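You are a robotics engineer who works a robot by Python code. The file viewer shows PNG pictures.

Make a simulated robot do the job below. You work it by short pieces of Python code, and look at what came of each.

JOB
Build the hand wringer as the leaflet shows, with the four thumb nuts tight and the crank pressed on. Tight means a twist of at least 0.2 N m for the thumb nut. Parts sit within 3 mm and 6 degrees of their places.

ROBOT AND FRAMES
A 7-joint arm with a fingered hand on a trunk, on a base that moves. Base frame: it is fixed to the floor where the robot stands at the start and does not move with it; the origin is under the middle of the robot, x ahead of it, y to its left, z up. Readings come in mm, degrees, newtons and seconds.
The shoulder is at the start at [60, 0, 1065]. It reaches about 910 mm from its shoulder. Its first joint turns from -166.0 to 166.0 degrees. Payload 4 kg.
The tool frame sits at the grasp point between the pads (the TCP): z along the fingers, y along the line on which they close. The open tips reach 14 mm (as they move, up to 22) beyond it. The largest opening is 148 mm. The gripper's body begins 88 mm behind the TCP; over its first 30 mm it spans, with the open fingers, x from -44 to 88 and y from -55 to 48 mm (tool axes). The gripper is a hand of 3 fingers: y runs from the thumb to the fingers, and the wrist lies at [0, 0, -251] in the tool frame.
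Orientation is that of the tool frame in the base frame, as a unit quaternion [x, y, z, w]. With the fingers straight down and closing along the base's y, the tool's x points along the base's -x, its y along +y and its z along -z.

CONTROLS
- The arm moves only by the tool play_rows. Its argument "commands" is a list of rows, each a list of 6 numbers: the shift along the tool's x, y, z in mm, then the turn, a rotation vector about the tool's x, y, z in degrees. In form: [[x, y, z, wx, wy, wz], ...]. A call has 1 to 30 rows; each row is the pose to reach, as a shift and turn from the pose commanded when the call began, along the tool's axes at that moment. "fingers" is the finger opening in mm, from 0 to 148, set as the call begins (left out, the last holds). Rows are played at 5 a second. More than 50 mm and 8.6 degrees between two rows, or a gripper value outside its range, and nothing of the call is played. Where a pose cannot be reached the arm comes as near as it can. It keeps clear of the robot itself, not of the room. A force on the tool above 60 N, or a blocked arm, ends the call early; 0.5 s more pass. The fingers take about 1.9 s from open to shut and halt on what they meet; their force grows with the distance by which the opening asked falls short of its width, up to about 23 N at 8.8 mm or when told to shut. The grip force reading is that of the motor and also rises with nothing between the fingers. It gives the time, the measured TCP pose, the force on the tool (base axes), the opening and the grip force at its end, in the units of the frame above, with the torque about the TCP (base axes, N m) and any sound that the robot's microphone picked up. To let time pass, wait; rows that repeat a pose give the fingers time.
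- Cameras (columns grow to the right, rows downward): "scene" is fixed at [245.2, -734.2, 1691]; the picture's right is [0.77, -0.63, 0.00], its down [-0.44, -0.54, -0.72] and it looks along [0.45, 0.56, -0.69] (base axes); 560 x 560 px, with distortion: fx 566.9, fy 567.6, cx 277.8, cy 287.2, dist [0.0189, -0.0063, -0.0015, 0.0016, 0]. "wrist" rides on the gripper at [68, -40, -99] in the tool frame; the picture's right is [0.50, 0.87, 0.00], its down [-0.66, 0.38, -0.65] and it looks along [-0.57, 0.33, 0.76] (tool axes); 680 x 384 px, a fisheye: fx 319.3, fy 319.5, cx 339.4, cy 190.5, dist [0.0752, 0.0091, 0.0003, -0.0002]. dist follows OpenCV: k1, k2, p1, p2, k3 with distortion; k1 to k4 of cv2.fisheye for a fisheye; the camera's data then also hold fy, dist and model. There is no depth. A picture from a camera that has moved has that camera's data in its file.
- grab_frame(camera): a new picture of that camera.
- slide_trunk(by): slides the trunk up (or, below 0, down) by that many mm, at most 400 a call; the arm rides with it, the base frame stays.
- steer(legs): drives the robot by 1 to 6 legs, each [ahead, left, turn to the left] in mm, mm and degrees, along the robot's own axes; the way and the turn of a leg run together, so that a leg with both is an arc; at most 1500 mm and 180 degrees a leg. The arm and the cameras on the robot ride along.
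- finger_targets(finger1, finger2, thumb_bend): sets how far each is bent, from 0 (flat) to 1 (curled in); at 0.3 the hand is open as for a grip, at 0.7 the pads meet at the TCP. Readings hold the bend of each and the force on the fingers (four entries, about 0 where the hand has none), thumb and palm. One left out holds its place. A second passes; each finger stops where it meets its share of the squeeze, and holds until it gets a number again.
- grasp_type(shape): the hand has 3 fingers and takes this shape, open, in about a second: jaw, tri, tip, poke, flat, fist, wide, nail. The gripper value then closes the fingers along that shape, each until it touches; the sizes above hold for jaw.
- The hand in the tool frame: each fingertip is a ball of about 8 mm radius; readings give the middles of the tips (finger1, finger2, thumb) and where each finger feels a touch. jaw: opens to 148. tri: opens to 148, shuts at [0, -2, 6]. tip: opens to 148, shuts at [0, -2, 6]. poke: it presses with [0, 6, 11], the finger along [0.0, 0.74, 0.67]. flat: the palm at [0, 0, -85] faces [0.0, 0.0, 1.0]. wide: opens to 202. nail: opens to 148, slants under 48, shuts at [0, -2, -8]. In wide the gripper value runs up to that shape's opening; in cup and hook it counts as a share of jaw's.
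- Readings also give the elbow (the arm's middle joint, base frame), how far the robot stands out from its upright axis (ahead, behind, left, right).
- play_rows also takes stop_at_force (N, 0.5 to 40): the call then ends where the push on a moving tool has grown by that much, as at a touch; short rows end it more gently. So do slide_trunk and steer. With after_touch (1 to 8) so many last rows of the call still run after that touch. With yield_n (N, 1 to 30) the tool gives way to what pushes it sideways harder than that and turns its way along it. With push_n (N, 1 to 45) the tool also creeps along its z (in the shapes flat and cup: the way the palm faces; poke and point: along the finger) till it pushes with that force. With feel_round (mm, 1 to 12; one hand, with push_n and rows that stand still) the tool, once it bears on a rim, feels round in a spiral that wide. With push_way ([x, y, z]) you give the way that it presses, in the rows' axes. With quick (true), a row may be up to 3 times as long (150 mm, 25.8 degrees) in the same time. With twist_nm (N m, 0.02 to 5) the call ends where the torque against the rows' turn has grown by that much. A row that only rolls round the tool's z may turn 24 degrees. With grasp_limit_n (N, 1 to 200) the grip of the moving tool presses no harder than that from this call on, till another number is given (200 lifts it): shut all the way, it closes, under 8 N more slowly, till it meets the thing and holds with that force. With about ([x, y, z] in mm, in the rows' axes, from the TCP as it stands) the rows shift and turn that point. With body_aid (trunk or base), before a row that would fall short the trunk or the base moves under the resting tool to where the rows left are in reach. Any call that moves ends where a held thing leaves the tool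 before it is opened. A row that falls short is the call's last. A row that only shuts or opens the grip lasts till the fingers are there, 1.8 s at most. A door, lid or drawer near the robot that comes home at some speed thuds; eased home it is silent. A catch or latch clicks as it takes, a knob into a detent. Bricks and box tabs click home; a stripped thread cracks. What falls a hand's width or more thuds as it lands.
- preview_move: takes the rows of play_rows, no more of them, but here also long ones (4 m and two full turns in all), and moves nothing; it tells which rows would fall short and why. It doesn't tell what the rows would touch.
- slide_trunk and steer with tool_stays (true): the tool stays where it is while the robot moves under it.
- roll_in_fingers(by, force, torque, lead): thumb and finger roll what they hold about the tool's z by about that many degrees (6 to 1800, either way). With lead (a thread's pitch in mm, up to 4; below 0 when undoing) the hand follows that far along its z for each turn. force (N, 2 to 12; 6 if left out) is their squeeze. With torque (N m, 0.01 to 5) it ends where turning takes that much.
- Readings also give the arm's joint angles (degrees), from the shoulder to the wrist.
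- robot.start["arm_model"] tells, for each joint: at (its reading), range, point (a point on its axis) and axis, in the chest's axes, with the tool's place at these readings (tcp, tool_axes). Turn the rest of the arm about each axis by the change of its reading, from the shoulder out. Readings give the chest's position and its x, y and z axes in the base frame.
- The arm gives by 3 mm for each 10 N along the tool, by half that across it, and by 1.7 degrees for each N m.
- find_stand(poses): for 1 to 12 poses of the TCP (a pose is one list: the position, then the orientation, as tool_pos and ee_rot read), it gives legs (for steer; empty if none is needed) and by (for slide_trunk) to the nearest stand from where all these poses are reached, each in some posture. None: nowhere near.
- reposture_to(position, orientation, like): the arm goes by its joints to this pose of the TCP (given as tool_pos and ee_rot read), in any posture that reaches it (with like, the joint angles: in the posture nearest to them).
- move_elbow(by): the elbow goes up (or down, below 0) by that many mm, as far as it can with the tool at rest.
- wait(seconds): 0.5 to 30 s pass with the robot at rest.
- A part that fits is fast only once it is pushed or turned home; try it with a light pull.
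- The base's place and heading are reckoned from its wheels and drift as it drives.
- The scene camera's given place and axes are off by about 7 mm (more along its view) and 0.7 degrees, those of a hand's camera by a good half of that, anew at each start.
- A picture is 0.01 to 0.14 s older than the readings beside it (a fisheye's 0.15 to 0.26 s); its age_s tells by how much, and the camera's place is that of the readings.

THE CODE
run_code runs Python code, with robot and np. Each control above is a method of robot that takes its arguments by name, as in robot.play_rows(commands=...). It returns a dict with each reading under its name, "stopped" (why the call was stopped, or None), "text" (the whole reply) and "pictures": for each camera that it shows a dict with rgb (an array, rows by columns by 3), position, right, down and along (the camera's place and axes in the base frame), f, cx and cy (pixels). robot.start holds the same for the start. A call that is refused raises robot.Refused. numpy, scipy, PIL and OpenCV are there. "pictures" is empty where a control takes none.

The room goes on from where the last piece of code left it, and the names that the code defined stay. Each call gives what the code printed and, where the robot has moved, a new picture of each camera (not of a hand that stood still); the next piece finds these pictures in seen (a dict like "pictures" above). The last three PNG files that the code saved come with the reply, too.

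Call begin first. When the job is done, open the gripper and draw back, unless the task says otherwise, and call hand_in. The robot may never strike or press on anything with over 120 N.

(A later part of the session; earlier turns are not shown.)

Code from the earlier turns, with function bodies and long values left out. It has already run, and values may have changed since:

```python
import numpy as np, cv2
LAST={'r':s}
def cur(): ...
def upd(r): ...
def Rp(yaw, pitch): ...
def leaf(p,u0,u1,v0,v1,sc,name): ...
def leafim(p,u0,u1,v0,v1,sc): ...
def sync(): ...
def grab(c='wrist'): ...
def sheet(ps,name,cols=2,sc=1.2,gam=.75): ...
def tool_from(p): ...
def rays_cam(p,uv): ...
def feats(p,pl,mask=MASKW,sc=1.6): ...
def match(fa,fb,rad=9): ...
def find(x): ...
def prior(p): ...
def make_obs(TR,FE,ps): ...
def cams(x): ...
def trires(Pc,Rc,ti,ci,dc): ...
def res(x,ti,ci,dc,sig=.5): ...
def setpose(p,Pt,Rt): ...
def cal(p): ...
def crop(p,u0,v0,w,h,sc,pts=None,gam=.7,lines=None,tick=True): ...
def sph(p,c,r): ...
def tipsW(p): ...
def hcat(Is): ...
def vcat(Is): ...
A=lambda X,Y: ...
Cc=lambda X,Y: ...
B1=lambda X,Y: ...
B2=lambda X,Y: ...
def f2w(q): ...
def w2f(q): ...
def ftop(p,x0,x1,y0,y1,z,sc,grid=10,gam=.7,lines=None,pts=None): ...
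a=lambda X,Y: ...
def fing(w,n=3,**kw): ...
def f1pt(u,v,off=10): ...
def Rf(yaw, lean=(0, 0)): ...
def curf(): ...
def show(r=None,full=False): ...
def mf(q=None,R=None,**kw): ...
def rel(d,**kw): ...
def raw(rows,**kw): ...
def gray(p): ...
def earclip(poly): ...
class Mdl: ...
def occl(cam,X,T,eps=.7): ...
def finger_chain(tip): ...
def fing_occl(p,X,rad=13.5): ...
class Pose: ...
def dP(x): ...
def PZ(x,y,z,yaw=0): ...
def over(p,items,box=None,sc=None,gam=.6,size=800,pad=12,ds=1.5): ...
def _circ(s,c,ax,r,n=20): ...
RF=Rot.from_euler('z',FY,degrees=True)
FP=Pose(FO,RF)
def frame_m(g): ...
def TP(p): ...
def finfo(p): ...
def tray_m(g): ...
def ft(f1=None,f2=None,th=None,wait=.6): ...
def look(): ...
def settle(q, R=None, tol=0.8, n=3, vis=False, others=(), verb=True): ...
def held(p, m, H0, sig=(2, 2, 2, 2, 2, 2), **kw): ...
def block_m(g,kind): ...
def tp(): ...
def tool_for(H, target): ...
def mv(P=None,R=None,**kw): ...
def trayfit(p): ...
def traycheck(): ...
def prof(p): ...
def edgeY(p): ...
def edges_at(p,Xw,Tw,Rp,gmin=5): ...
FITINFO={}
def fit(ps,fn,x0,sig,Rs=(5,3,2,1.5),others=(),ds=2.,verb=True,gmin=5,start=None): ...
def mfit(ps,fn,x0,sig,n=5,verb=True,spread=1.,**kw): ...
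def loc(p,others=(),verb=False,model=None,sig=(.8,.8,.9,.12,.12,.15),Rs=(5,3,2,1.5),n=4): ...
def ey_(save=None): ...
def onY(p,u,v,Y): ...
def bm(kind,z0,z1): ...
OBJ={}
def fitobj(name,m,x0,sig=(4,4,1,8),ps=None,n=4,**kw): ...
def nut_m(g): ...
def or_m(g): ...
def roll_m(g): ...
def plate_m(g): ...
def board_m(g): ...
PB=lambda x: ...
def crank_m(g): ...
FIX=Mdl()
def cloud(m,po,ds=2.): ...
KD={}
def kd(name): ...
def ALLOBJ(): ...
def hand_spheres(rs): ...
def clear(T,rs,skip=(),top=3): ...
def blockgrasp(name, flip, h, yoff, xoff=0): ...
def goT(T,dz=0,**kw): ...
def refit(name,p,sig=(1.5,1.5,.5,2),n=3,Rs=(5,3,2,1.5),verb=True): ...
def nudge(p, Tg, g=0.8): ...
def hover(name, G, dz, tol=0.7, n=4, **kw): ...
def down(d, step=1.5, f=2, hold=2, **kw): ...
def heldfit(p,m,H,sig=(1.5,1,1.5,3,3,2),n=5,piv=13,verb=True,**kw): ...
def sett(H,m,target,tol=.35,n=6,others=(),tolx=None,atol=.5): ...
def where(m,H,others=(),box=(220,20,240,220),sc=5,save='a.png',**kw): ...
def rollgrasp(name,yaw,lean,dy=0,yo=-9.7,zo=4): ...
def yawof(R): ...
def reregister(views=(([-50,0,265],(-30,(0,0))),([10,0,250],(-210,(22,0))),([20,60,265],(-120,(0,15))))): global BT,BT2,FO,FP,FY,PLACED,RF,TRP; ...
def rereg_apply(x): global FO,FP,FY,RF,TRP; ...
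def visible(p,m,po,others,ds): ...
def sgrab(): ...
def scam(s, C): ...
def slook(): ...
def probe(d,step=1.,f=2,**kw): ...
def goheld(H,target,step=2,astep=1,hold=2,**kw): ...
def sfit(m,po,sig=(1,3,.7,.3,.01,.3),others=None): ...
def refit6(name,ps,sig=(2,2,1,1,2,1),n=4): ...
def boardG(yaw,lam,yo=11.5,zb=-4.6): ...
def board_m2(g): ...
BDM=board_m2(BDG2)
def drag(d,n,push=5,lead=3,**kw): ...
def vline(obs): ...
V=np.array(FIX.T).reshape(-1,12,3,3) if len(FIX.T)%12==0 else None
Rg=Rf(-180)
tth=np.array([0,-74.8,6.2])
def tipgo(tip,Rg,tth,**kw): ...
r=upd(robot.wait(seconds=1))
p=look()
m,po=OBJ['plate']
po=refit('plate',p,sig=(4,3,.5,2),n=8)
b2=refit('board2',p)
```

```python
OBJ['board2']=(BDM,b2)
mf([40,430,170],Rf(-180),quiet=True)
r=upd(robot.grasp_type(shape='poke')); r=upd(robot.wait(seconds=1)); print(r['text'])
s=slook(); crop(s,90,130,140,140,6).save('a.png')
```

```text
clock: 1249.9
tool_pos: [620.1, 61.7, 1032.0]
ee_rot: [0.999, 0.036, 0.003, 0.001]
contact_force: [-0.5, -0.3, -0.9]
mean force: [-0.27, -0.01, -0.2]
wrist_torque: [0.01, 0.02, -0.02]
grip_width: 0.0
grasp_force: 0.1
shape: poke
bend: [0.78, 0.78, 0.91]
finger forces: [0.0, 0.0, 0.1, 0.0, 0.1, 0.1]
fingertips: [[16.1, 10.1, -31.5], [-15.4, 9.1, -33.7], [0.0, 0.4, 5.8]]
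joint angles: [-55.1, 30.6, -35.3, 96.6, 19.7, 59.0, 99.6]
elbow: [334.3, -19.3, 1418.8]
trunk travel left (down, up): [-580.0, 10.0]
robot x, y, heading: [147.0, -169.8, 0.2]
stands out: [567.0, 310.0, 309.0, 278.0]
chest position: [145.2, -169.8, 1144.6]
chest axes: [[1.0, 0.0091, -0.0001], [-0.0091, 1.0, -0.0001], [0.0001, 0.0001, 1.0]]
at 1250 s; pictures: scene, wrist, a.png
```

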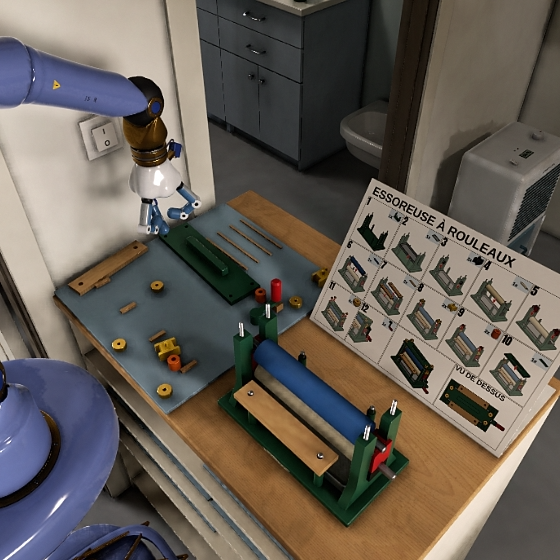

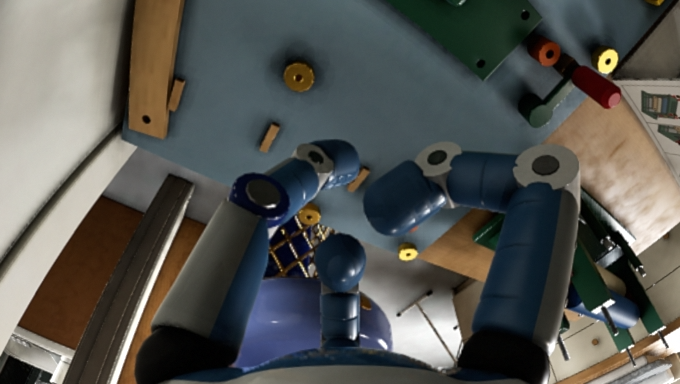

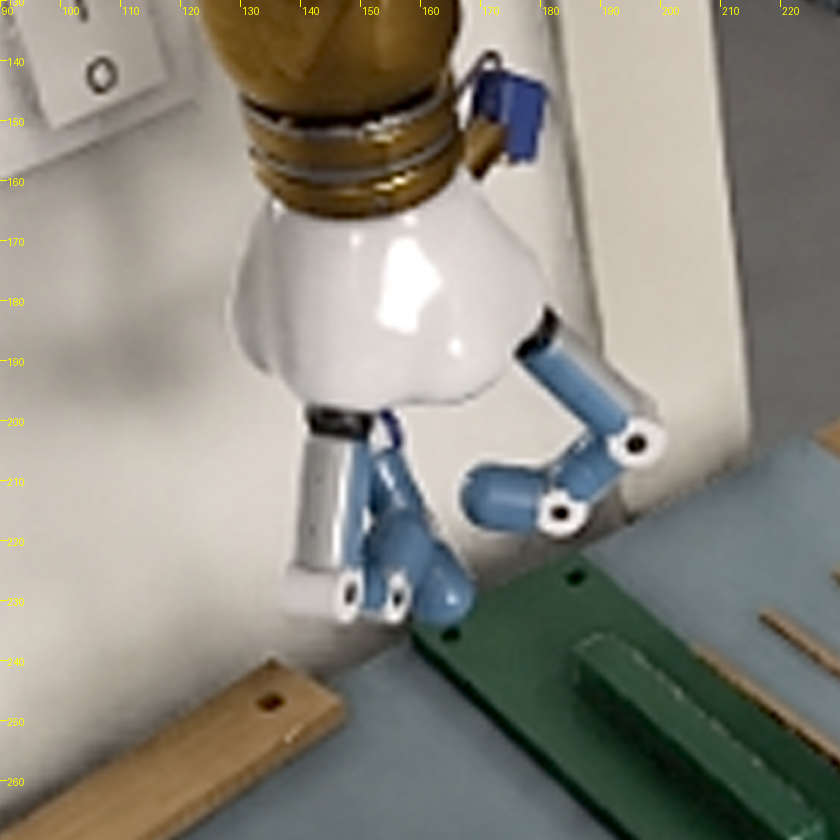

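```python
tpk=np.array([0,.4,5.8]); Rg=Rf(-180,(0,35))
hole=w2f(b2([0,-75,0])); print(hole,w2f(b2([0,75,0])))
r=tipgo([50,530,110],Rg,tpk,step=20,hold=2); print(r['elbow'],r['joint angles'])
r=tipgo(hole+[0,-12,40],Rg,tpk,step=4,hold=3,stop_at_force=3)
p=look(); b2=refit('board2',p,sig=(2,2,.5,1)); hole=w2f(b2([0,-75,0])); print(hole,np.round([w2f(t) for t in tipsW(p)],1))
over(p,[(BDM,b2),OBJ['plate']],box=(0,0,680,384),sc=2).save('a.png')
```

```text
[ 50.3 591.3  17.8] [-98.3 571.1  17.3]
t=1252 f [ 49.5 526.3 113.5] yaw 179.8 z [0.002, 0.571] F [ 0.1 -0.1  0.6] T [-0.02, -0.02, 0.04] w 0.0 gf 0.0 j7 64.2   ['mean force: [0.57, 1.13, -0.18]', "joints allow a turn about the tool's z of: [110.0, -330.0]"]
[399.0, -55.2, 1393.3] [-32.5, 36.1, -11.9, 103.0, 60.8, 46.6, 64.2]
t=1256 f [ 51.9 579.3  63.7] yaw -180.0 z [-0.009, 0.577] F [ 0.6 -0.   0.5] T [0.01, 0.02, -0.01] w 0.0 gf 0.0 j7 63.2   ['mean force: [-0.35, 0.0, 0.12]', "joints allow a turn about the tool's z of: [110.0, -330.0]"]
mfit [-1.73, -1.63, 1.78, -0.24] sd [0.08, 0.1, 0.16, 0.05] n 315 score 0.60
[ 52.2 589.5  19.6] [[ 68.7 553.   82.7]
 [ 37.2 552.3  85.3]
 [ 52.2 582.3  58. ]]
at 1256 s; pictures: scene, wrist, a.png
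```

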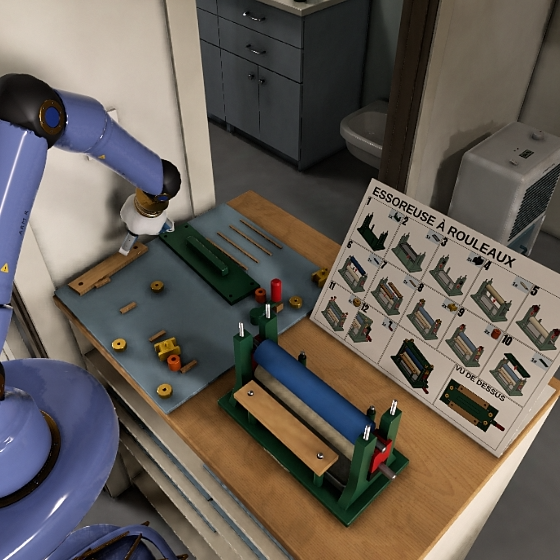

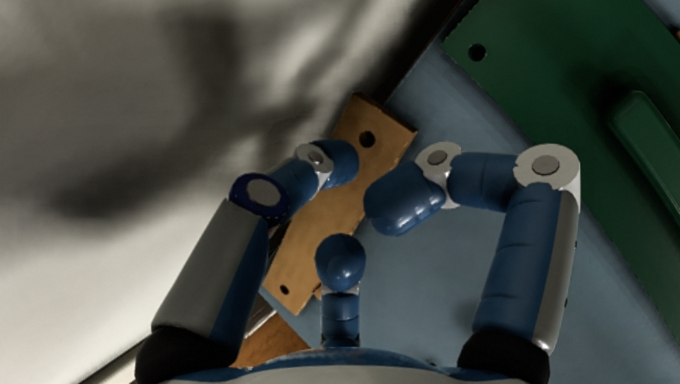

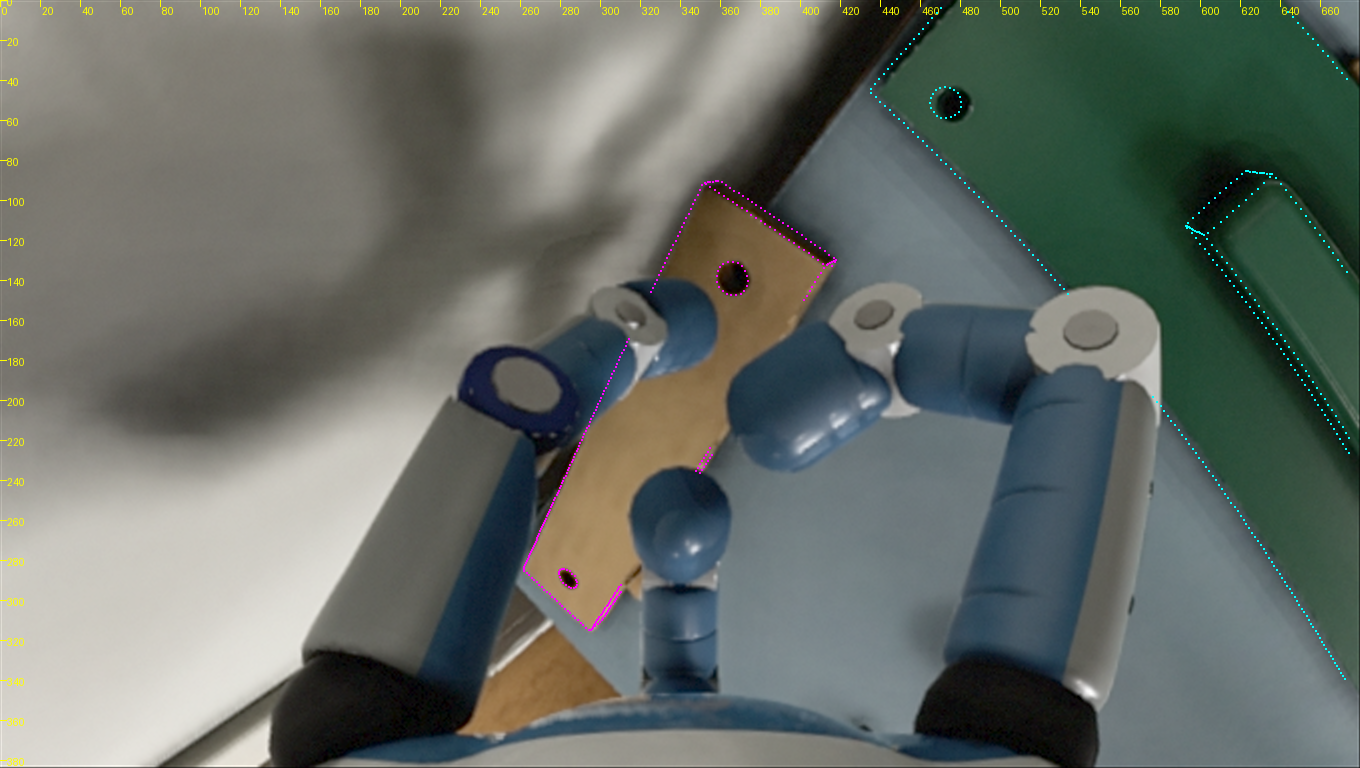

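```python
OBJ['board2']=(BDM,b2)
r=tipgo(hole+[0,-2,16],Rg,tpk,step=1.5,hold=3,stop_at_force=3)
for i in range(3):
    p=look(); b2=refit('board2',p,sig=(1.5,1.5,.7,.5),verb=False); hole=w2f(b2([0,-75,0])); t=w2f(tipsW(p)[2]); e=hole+[0,-.5,13]-t; print(hole,t,e)
    if np.abs(e[:2]).max()<.9: break
    probe(e*.8,step=.5,f=3)
r=down(10,step=.5,f=2.5); p=look(); print(w2f(tipsW(p)[2]),r['fingertips'],r['finger forces'],r.get('touch')); b2=refit('board2',p,sig=(1.5,1.5,.7,.5)); print(w2f(b2([0,-75,0])))
```

```text
t=1260 f [ 50.7 583.4  37.9] yaw -180.0 z [-0.002, 0.576] F [-0.2  0.3  0.4] T [0.01, -0.01, 0.04] w 0.0 gf 0.0 j7 60.4   ['mean force: [0.25, 0.15, 0.36]', "joints allow a turn about the tool's z of: [110.0, -330.0]"]
[ 51.6 588.8  19.6] [ 51.6 587.5  33.3] [ 0.   0.7 -0.8]
t=1265 f [ 51.1 584.8  30.7] yaw -180.0 z [-0.002, 0.576] F [ 0.  -0.8 -0.1] T [-0.02, 0.01, 0.0] w 0.0 gf 0.0 j7 59.4 | stop: stopped in row 21: the force on the tool changed by as much as was asked; the commanded pose now lies on the row's line, as far along as the tool got ["joints allow a turn about the tool's z of: [110.0, -330.0]", "stopped in row 21: the force on the tool changed by as much as was asked; the commanded pose now lies on the row's line, as far along as the tool got"]
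[ 52.  588.   25.6] [[16.1, 10.1, -31.5], [-15.4, 9.1, -33.7], [0.0, 0.4, 5.8]] [0.0, 0.0, 0.0, 0.0, 0.2, 0.0] None
mfit [0.45, 0.57, -0.04, -0.27] sd [0.08, 0.14, 0.17, 0.06] n 329 score 0.36
[ 51.6 589.5  19.6]
at 1265 s; pictures: scene, wrist
```

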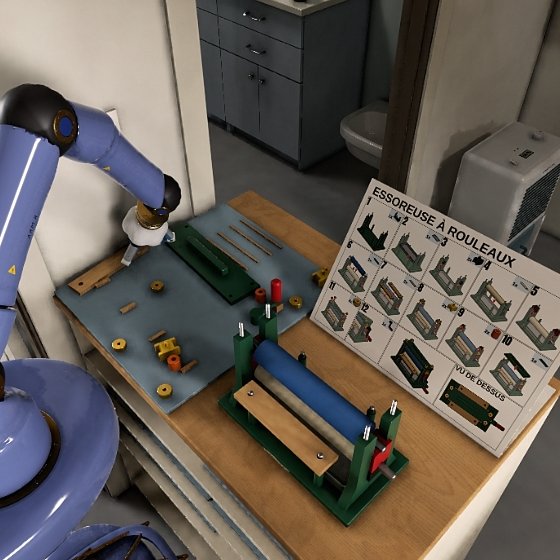

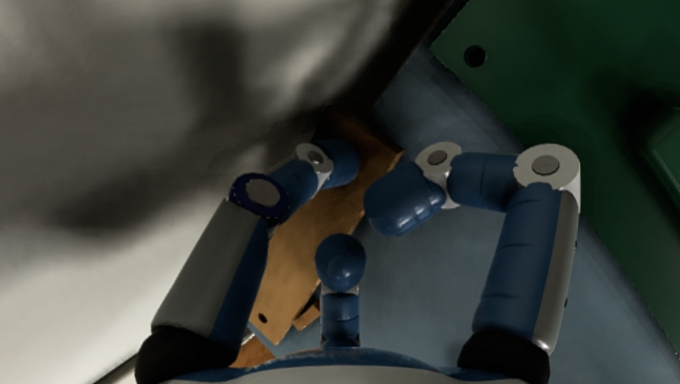

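```python
r=drag([7,-15,0],16,push=3,lead=4); p=look(); t=w2f(tipsW(p)[2]); print(t,r['fingertips'],r.get('touch'))
def guess_board(t,th):  # hole at t, board direction th (deg, from -X toward +Y)
    yaw=90-th; c=np.array([t[0]-75*np.cos(np.radians(th)),t[1]+75*np.sin(np.radians(th)),18.5]); return FP*PZ(*c,yaw)
def fitboard(p,t,ths):
    best=None
    for th in ths:
        OBJ['board2']=(BDM,guess_board(t,th)); po=refit('board2',p,sig=(3,3,1,2),n=3,verb=False)
        if best is None or FITINFO['score']>best[0]: best=(FITINFO['score'],po)
    OBJ['board2']=(BDM,best[1]); po=best[1]; print('board',FP.inv()*po,'score %.2f'%best[0],'hole',w2f(po([0,-75,0])),'tail corner',w2f(po([20,93.3,0])),'head',w2f(po([20,-93.3,0]))); return po
b2=fitboard(p,t,(-7,-4,-1,2)); over(p,[(BDM,b2)],box=(120,0,480,340),sc=2.2,gam=.45).save('a.png')
```

```text
t=1269 f [ 58.9 569.2  30.1] yaw -180.0 z [-0.002, 0.578] F [ 0.5 -0.   1.7] T [0.03, -0.01, -0.01] w 0.0 gf 0.1 j7 58.4   ['touch: [-, -, [-1.0, 1.2, 15.2]]', "joints allow a turn about the tool's z of: [110.0, -330.0]"]
[0.0, 0.0, 0.1, 0.0, 1.7, 0.1]
[ 59.2 572.6  25.8] [[16.1, 10.1, -31.5], [-15.4, 9.1, -33.7], [0.0, 0.4, 5.8]] [None, None, [-1.0, 1.2, 15.2]]
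board ([-14.4, 572.1, 21.6] | [0.0, 0.0, 91.04]) score 0.20 hole [ 60.6 573.4  21.6] tail corner [-108.   590.4   21.6] head [ 78.6 593.8  21.6]
at 1269 s; pictures: scene, wrist, a.png
```

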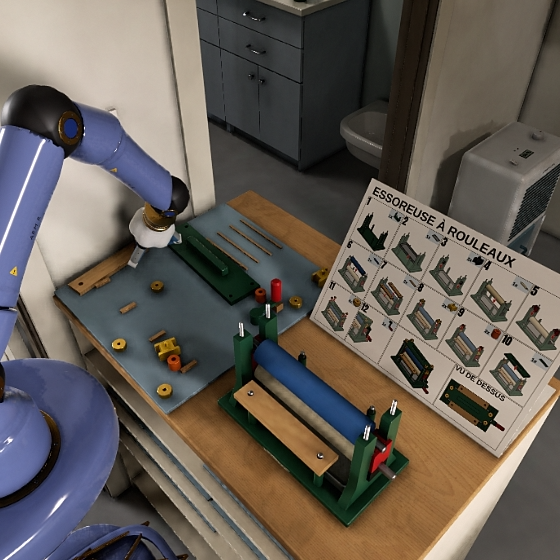

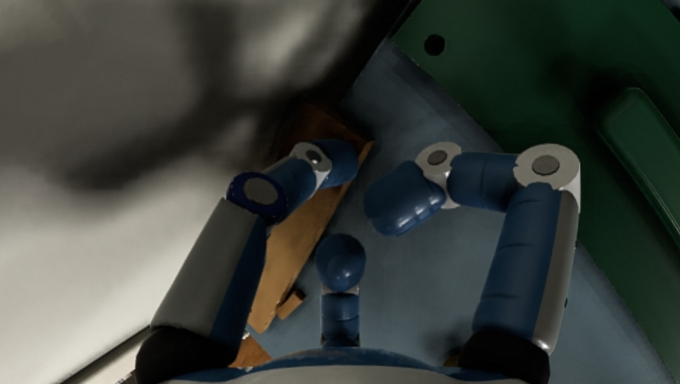

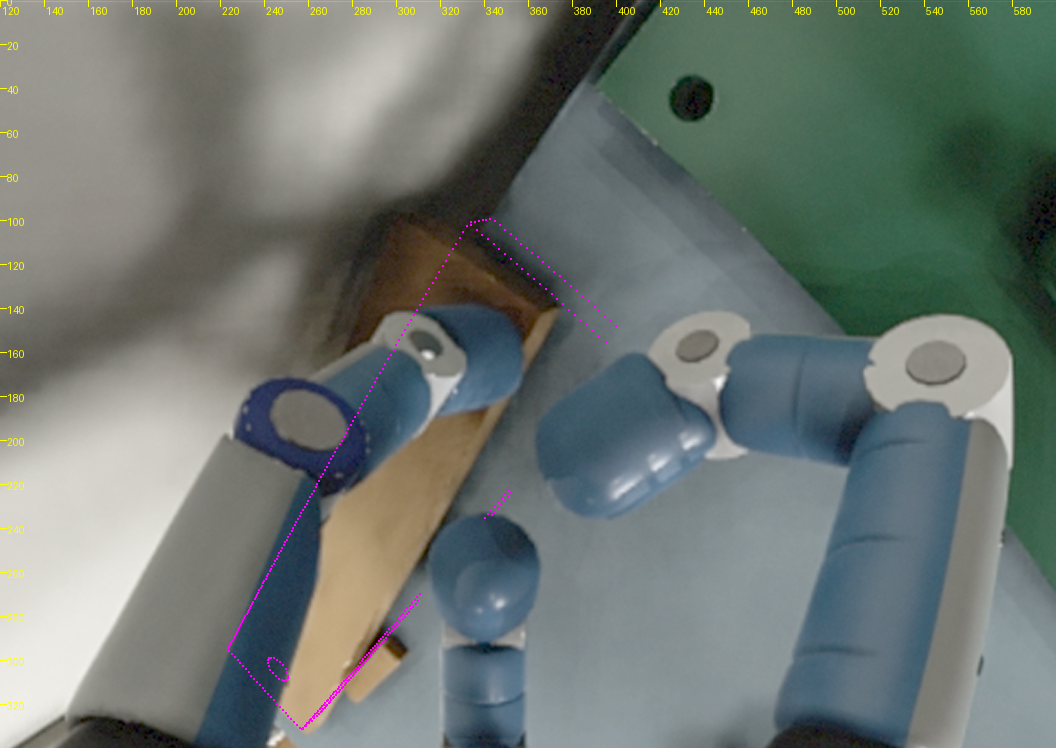

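```python
probe([0,-3,16],f=4); r=upd(robot.wait(seconds=.5)); p=look()
best=None
for dx,dy,dyaw in ((0,0,0),(3,-1,-1),(5,-2,-2)):
    OBJ['board2']=(BDM,FP*PZ(-23+dx,580+dy,19,97.5+dyaw)); po=refit('board2',p,sig=(3,3,1,1.5),n=4)
    if best is None or FITINFO['score']>best[0]: best=(FITINFO['score'],po)
b2=best[1]; OBJ['board2']=(BDM,b2); print(FP.inv()*b2,w2f(b2([0,-75,0])))
over(p,[(BDM,b2)],box=(200,40,260,310),sc=3.5,gam=.45).save('a.png')
```

```text
t=1273 f [ 59.7 565.7  47.1] yaw -180.0 z [-0.002, 0.576] F [ 0.8 -0.6  0.9] T [-0.02, -0.02, 0.0] w 0.0 gf 0.0 j7 60.2   ["joints allow a turn about the tool's z of: [110.0, -330.0]"]
mfit [-0.71, -0.13, -0.02, -0.22] sd [0.07, 0.12, 0.19, 0.04] n 455 score 0.47
mfit [0.62, 2.72, -0.0, 0.78] sd [0.07, 0.12, 0.19, 0.04] n 455 score 0.48
mfit [2.01, -4.56, 0.07, 1.78] sd [0.1, 0.24, 0.31, 0.05] n 462 score 0.33
([-22.8, 579.3, 19.0] | [0.0, 0.0, 97.28]) [ 51.6 588.8  19. ]
at 1273 s; pictures: scene, wrist, a.png
```

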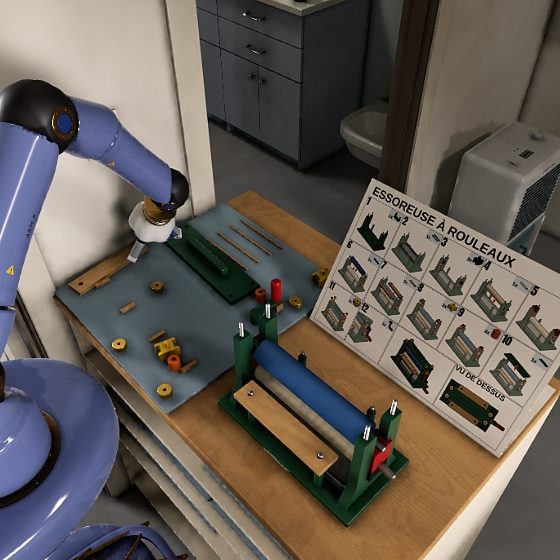

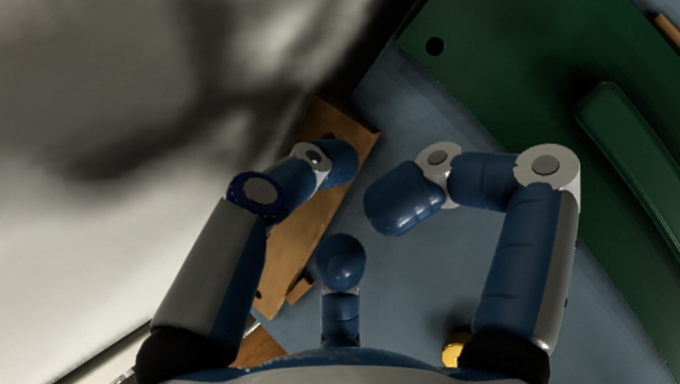

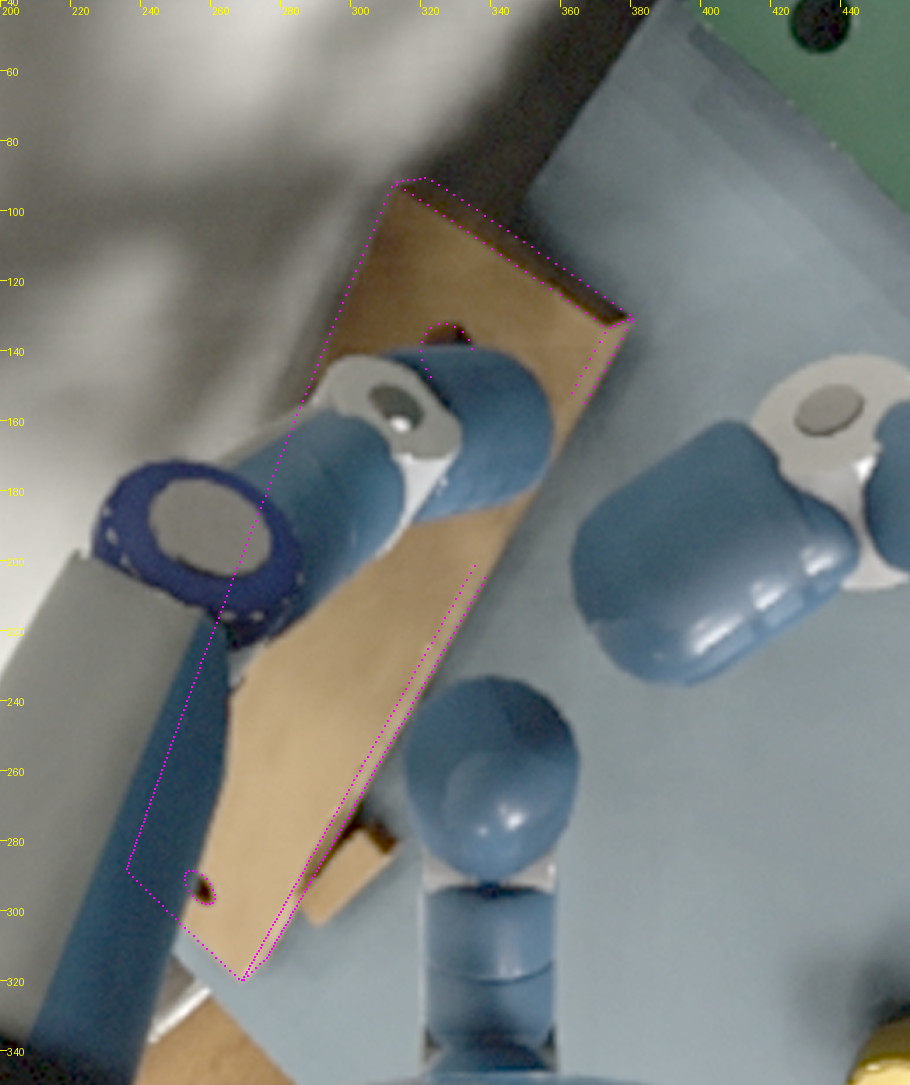

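```python
hole=w2f(b2([0,-75,0]))
tipgo(hole+[0,0,13],Rg,tpk,step=1.5,hold=3,stop_at_force=3,quiet=True)
for i in range(3):
    p=look(); t=w2f(tipsW(p)[2]); e=hole+[0,0,13]-t; print(t,e)
    if np.abs(e[:2]).max()<.7: break
    probe(e*.8,step=.5,f=3)
r=down(11,step=.5,f=3)
def rd(w=.6):
    r=upd(robot.wait(seconds=w)); F=[l for l in r['text'].split('\n') if l.startswith('mean force')]
    P_,R_=cur(); print('tip',w2f(P_+R_.apply(r['fingertips'][2])),r['fingertips'][2],F,r['finger forces'],r.get('touch')); return r
rd()
r=down(1.5,step=.5,f=None); rd()
r=probe([1,-5,0],step=.5,f=8); rd(); p=look(); po=refit('board2',p,sig=(3,3,1,1.5),n=4); print(FP.inv()*po,w2f(po([0,-75,0])))
over(p,[(BDM,b2)],box=(200,40,260,310),sc=3.5,gam=.45).save('a.png')
```

```text
[ 52.  590.2  31.4] [-0.4 -1.4  0.6]
t=1278 f [ 50.9 585.7  37.9] yaw -180.0 z [-0.002, 0.576] F [-0.6 -0.6 -1. ] T [0.01, 0.0, -0.03] w 0.0 gf 0.1 j7 60.3   ["joints allow a turn about the tool's z of: [110.0, -330.0]"]
[ 50.6 589.1  32.3] [ 1.  -0.3 -0.3]
t=1279 f [ 51.7 584.3  36.4] yaw -180.0 z [-0.002, 0.576] F [-0.2 -0.3  0. ] T [0.04, -0.01, 0.01] w 0.0 gf 0.0 j7 60.3   ["joints allow a turn about the tool's z of: [110.0, -330.0]"]
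[ 51.8 587.6  31.6] [-0.2  1.2  0.4]
t=1280 f [ 50.6 586.1  37.5] yaw -180.0 z [-0.002, 0.576] F [ 0.4 -0.4  0.3] T [-0.05, 0.0, -0.01] w 0.0 gf 0.1 j7 60.7   ["joints allow a turn about the tool's z of: [110.0, -330.0]"]
t=1284 f [ 50.2 583.7  31.4] yaw -179.9 z [-0.0, 0.578] F [ 0.1 -0.6  2.6] T [0.03, 0.0, -0.04] w 0.0 gf 0.1 j7 59.6 | stop: stopped in row 16: the force on the tool changed by as much as was asked; the commanded pose now lies on the row's line, as far along as the tool got ['touch: [-, -, [4.1, 1.3, 15.4]]', "joints allow a turn about the tool's z of: [110.0, -330.0]", "stopped in row 16: the force on the tool changed by as much as was asked; the commanded pose now lies on the row's line, as far along as the tool got"]
tip [ 50.2 586.7  26.4] [0.0, 0.4, 5.8] ['mean force: [-0.23, -0.4, 2.3]'] [0.0, 0.0, 0.1, 0.0, 1.8, 0.0] [None, None, [4.2, 0.4, 14.5]]
t=1286 f [ 50.  583.7  30.9] yaw -179.8 z [0.001, 0.579] F [-1.  -2.1  6.4] T [0.05, -0.03, 0.0] w 0.0 gf 0.1 j7 59.3   ['mean force: [0.33, -0.97, 5.25]', 'touch: [-, -, [4.6, 0.8, 15.3]]', "joints allow a turn about the tool's z of: [110.0, -330.0]"]
tip [ 50.  586.9  25.9] [0.0, 0.4, 5.8] ['mean force: [0.12, -0.51, 6.15]'] [0.1, 0.1, 0.0, 0.0, 5.3, 0.0] [None, None, [4.0, 0.8, 15.1]]
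t=1289 f [ 50.3 581.5  30.9] yaw -179.8 z [0.001, 0.579] F [-1.4  1.5  3.7] T [0.06, -0.02, -0.02] w 0.0 gf 0.0 j7 58.9   ['touch: [-, -, [4.1, 0.6, 14.4]]', "joints allow a turn about the tool's z of: [110.0, -330.0]"]
tip [ 50.5 584.5  26. ] [0.0, 0.4, 5.8] ['mean force: [-0.57, 1.26, 4.1]'] [0.0, 0.0, 0.0, 0.0, 4.4, 0.1] [None, None, [4.4, 0.5, 15.6]]
mfit [-0.04, 0.86, 0.23, 0.03] sd [0.06, 0.13, 0.16, 0.04] n 364 score 0.40
([-23.6, 579.2, 19.2] | [0.0, 0.0, 97.31]) [ 50.8 588.7  19.2]
at 1290 s; pictures: scene, wrist, a.png
```

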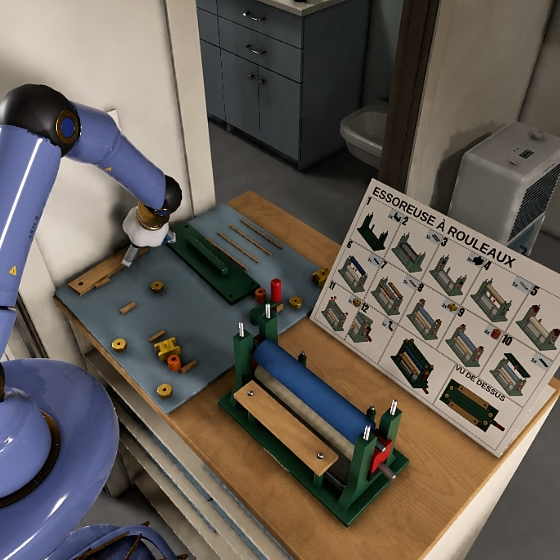

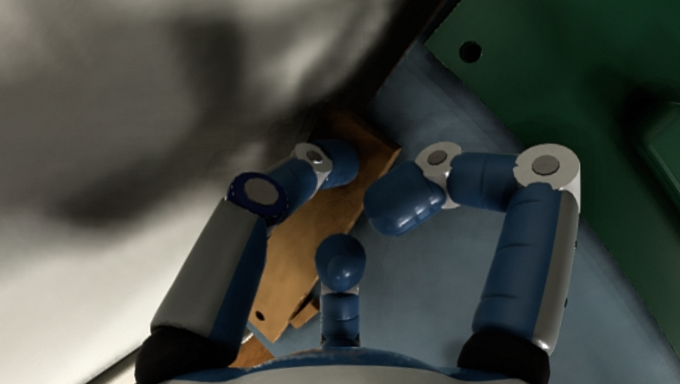

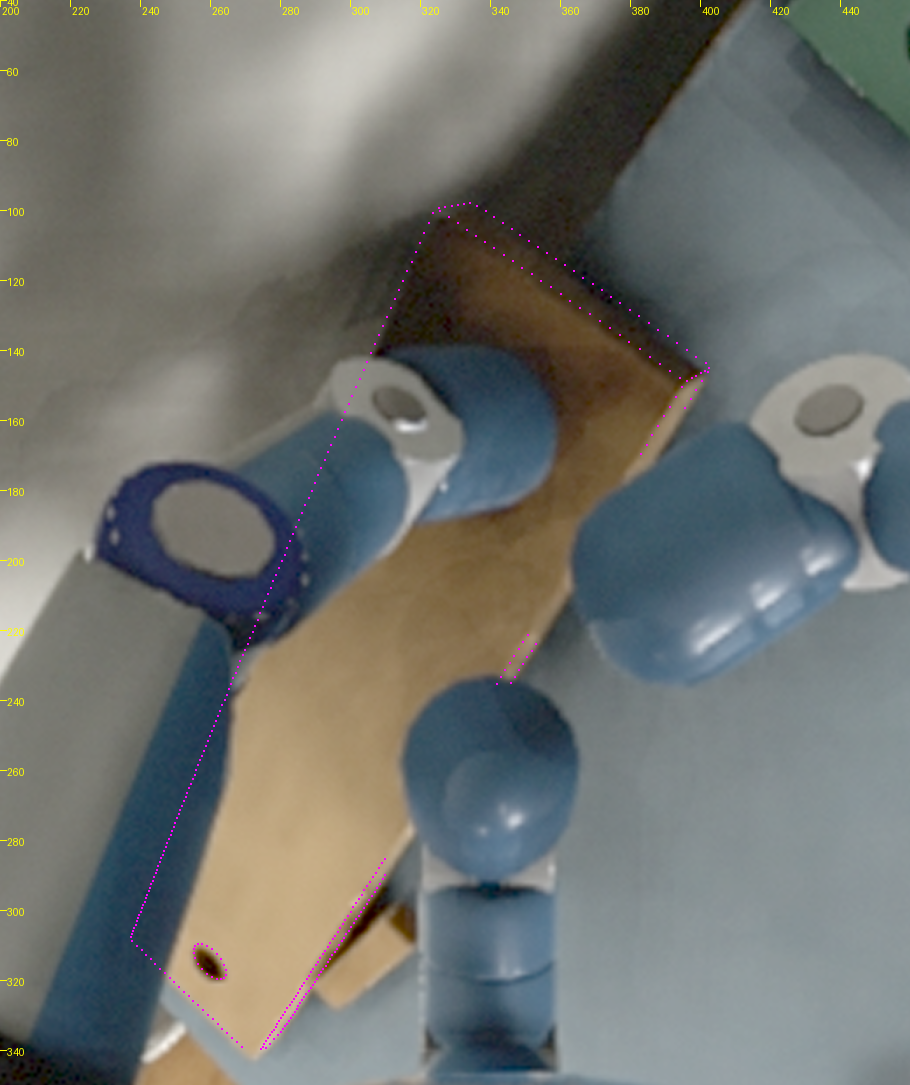

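```python
OBJ['board2']=(BDM,po)
r=probe([0,-4,20],f=12)
if r['stopped']: probe([0,-4,20],f=12)
tipgo([20,500,140],Rg,tpk,step=15,quiet=True)
Rg=Rf(-210,(-3,-5.2)); mf([-10,440,140],Rg,quiet=True)
r=upd(robot.grasp_type(shape='wide')); r=upd(robot.wait(seconds=1)); print(r['fingertips'],r['grip_width'],r['joint angles'],r['elbow'])
tw=np.array(r['fingertips'][2]); hole=w2f(po([0,-75,0]))
r=tipgo(hole+[0,-15,45],Rg,tw,step=10,hold=3); p=look(); print(np.round([w2f(t) for t in tipsW(p)],1))
b2=refit('board2',p,sig=(2,2,.7,1)); print(FP.inv()*b2,w2f(b2([0,-75,0])))
over(p,[(BDM,b2),OBJ['plate']],box=(0,0,680,384),sc=2).save('a.png')
```

```text
t=1294 f [ 51.4 577.2  49.2] yaw -180.0 z [-0.002, 0.576] F [-0.1  0.6 -0.1] T [0.01, -0.01, 0.02] w 0.0 gf 0.2 j7 61.1   ["joints allow a turn about the tool's z of: [110.0, -330.0]"]
[[94.7, 55.4, -10.9], [-96.2, 55.0, -11.5], [-0.4, -109.3, -13.0]] 201.3 [-61.7, 31.9, -35.7, 102.0, 17.6, 58.0, 135.7] [320.6, 0.2, 1415.9]
t=1303 f [ -3.3 477.6  60.5] yaw 149.9 z [-0.055, -0.096] F [ 0.5 -0.3 -0.4] T [-0.01, 0.01, 0.02] w 201.3 gf 0.0 j7 135.9   ['mean force: [0.05, 0.06, 0.22]', "joints allow a turn about the tool's z of: [60.0, -360.0]"]
[[  52.1  384.1   77.4]
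 [-112.8  480.3   77.8]
 [  52.1  573.6   61.2]]
mfit [0.28, 0.1, -2.25, -0.19] sd [0.09, 0.07, 0.13, 0.03] n 442 score 0.81
([-23.7, 579.4, 17.0] | [0.0, 0.0, 97.12]) [ 50.7 588.7  17. ]
at 1303 s; pictures: scene, wrist, a.png
```

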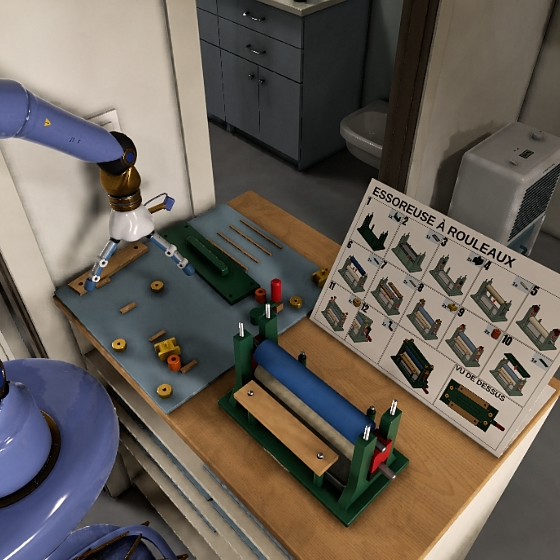

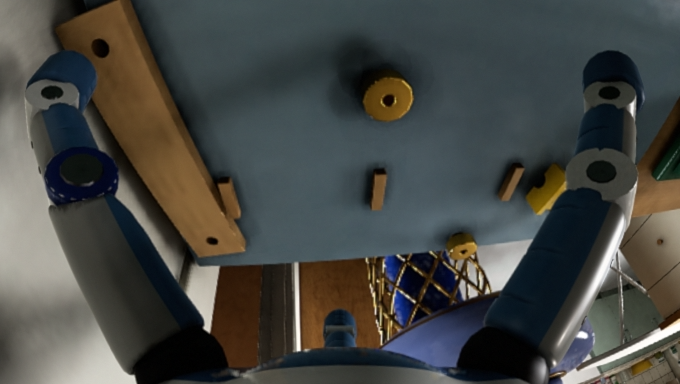

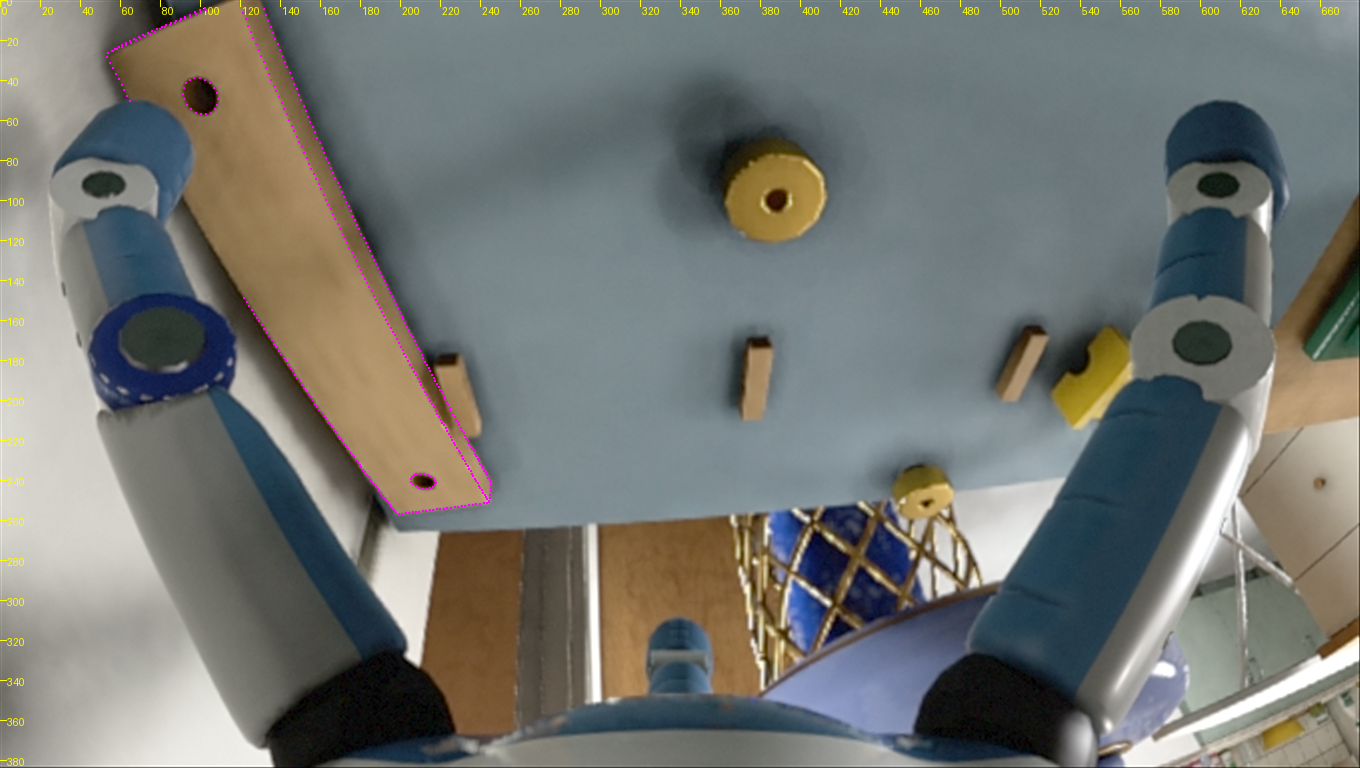

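```python
OBJ['board2']=(BDM,b2); hole=w2f(b2([0,-75,0]))
tipgo(hole+[0,-1,15],Rg,tw,step=2,hold=3,stop_at_force=3,quiet=True)
for i in range(3):
    p=look(); b2=refit('board2',p,sig=(1.5,1.5,.7,.5),verb=False); hole=w2f(b2([0,-75,0])); t=w2f(tipsW(p)[2]); e=hole+[0,-.5,14]-t; print(hole,t,e)
    if np.abs(e[:2]).max()<1: break
    probe(e*.7,step=.5,f=3)
r=down(12,step=.5,f=3); rd()
r=drag([7,-15,0],16,push=4,lead=4); rd(); p=look(); t=w2f(tipsW(p)[2])
b2=fitboard(p,t,(-7,-4,-1,2)); over(p,[(BDM,b2)],box=(0,0,400,340),sc=2.4,gam=.6).save('a.png')
```

```text
[ 51.2 589.5  18. ] [ 51.9 588.6  33.1] [-0.8  0.5 -1.1]
t=1313 f [ -2.1 493.4  20.4] yaw 149.9 z [-0.047, -0.084] F [ 0.2 -0.2  1.9] T [0.21, -0.11, 0.03] w 201.3 gf 0.0 j7 135.7   ['mean force: [-0.58, -0.47, 1.75]', 'touch: [-, -, [2.1, -110.4, -7.8]]', "joints allow a turn about the tool's z of: [60.0, -360.0]"]
tip [ 52.7 588.8  22.8] [-0.4, -109.3, -13.0] ['mean force: [-0.05, 0.0, 2.08]'] [0.0, 0.0, 0.0, 0.1, 1.9, 0.0] [None, None, [2.1, -109.5, -7.8]]
t=1318 f [  5.  478.1  19.4] yaw 150.1 z [-0.042, -0.077] F [-0.4  0.   3.4] T [0.33, -0.14, 0.07] w 201.4 gf 0.1 j7 133.4   ['touch: [-, -, [1.9, -110.5, -8.4]]', "joints allow a turn about the tool's z of: [60.0, -360.0]"]
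[0.0, 0.0, 0.1, 0.0, 3.3, 0.0]
tip [ 59.2 574.4  23.6] [-1.0, -109.8, -13.9] ['mean force: [-1.13, 0.55, 3.29]'] [0.0, 0.0, 0.0, 0.1, 3.8, 0.0] [None, None, [1.5, -109.4, -7.9]]
board ([-15.7, 573.3, 18.6] | [0.0, 0.0, 91.54]) score 0.72 hole [ 59.3 575.3  18.6] tail corner [-109.5  590.8   18.6] head [ 77.  595.8  18.6]
at 1318 s; pictures: scene, wrist, a.png
```

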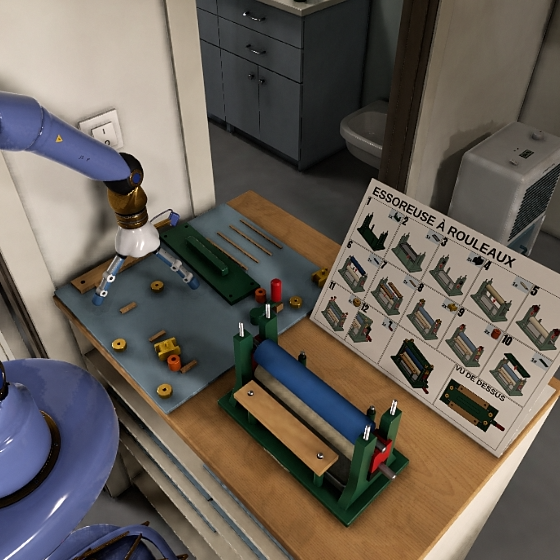

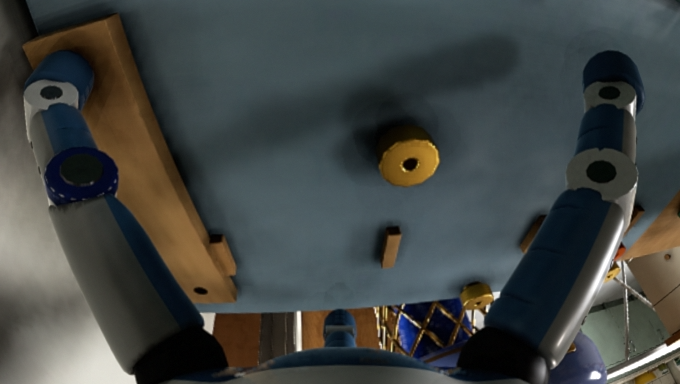

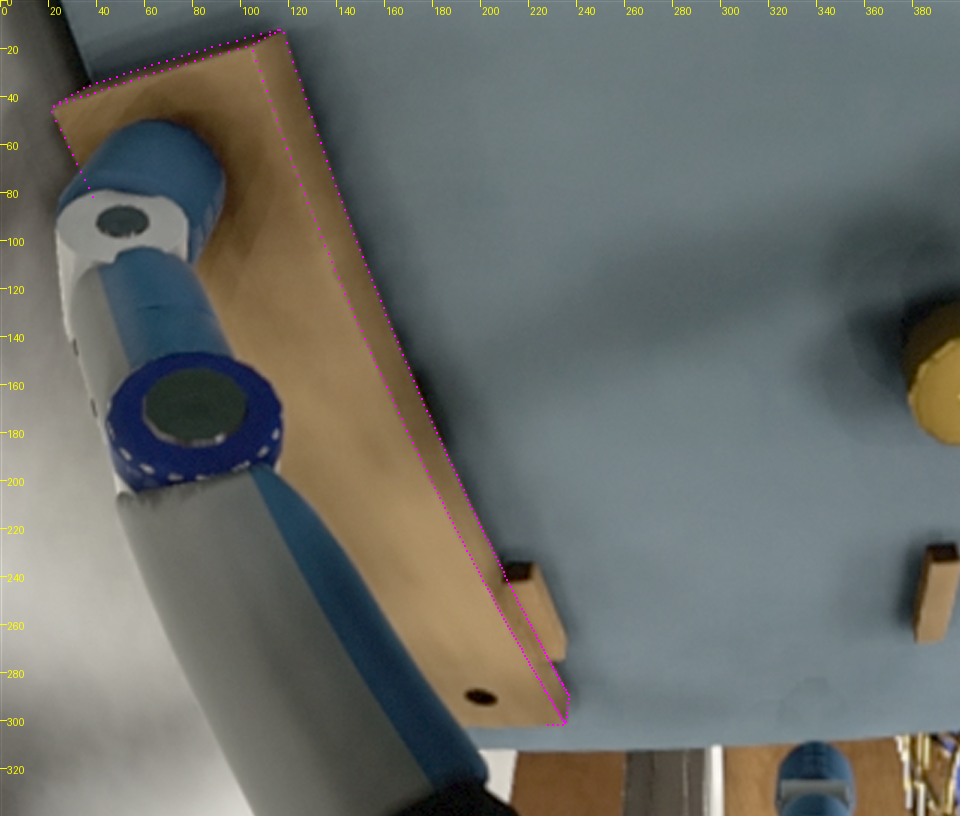

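```python
for tgt,ths in (((77,560),(3,6,9)),((81,540),(12,15,18)),((79,520),(21,24,27))):
    h=w2f(b2([0,-75,0])); d=np.r_[np.array(tgt)-h[:2],0]
    r=drag(d,min(26,int(np.linalg.norm(d)/1.)),push=4,lead=2); r=upd(robot.wait(seconds=.5)); p=look(); t=w2f(tipsW(p)[2]); print('tips',np.round([w2f(a) for a in tipsW(p)],1).tolist())
    b2=fitboard(p,t,ths)
    if FITINFO['score']<.4 and np.linalg.norm(w2f(b2([0,-75,0]))[:2]-tgt)>4: break
over(p,[(BDM,b2),OBJ['plate']],box=(0,0,400,340),sc=2.4,gam=.6).save('a.png')
```

```text
t=1324 f [ 21.2 464.5  19.5] yaw 150.2 z [-0.042, -0.077] F [-0.9  1.   3.6] T [0.36, -0.15, 0.09] w 201.4 gf 0.0 j7 131.2   ['touch: [-, -, [0.5, -109.7, -7.6]]', "joints allow a turn about the tool's z of: [60.0, -360.0]"]
[0.0, 0.0, 0.1, 0.0, 3.9, 0.1]
tips [[77.0, 370.8, 35.4], [-88.4, 466.2, 35.5], [76.1, 560.0, 23.6]]
board ([0.6, 569.0, 17.8] | [0.0, 0.0, 84.66]) score 0.79 hole [ 75.3 562.1  17.8] tail corner [-90.4 597.6  17.8] head [ 95.4 580.3  17.8]
t=1330 f [ 29.4 441.8  18.5] yaw 150.1 z [-0.042, -0.077] F [-0.4  0.5  4. ] T [0.31, -0.15, 0.07] w 200.9 gf 0.0 j7 128.6   ['touch: [-, -, [0.6, -108.9, -7.9]]', "joints allow a turn about the tool's z of: [70.0, -360.0]"]
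[0.1, 0.0, 0.1, 0.0, 3.6, 0.1]
tips [[83.1, 347.2, 35.3], [-82.1, 442.9, 35.5], [82.6, 536.5, 23.9]]
board ([9.9, 558.6, 17.9] | [0.0, 0.0, 75.23]) score 0.74 hole [ 82.4 539.5  17.9] tail corner [-75.2 601.7  17.9] head [105.2 554.2  17.9]
t=1335 f [ 24.6 422.7  19.5] yaw 149.8 z [-0.04, -0.075] F [0.6 1.7 4.1] T [0.45, -0.22, 0.12] w 200.9 gf 0.3 j7 126.2   ['touch: [-, -, [-0.1, -108.8, -7.9]]', "joints allow a turn about the tool's z of: [70.0, -360.0]"]
[0.0, 0.0, 0.1, 0.1, 5.0, 0.1]
tips [[80.0, 328.4, 34.9], [-85.0, 424.4, 35.0], [79.9, 517.6, 23.6]]
board ([11.5, 550.5, 17.4] | [0.0, 0.0, 66.89]) score 0.73 hole [ 80.5 521.1  17.4] tail corner [-66.4 605.5  17.4] head [105.2 532.3  17.4]
at 1335 s; pictures: scene, wrist, a.png
```

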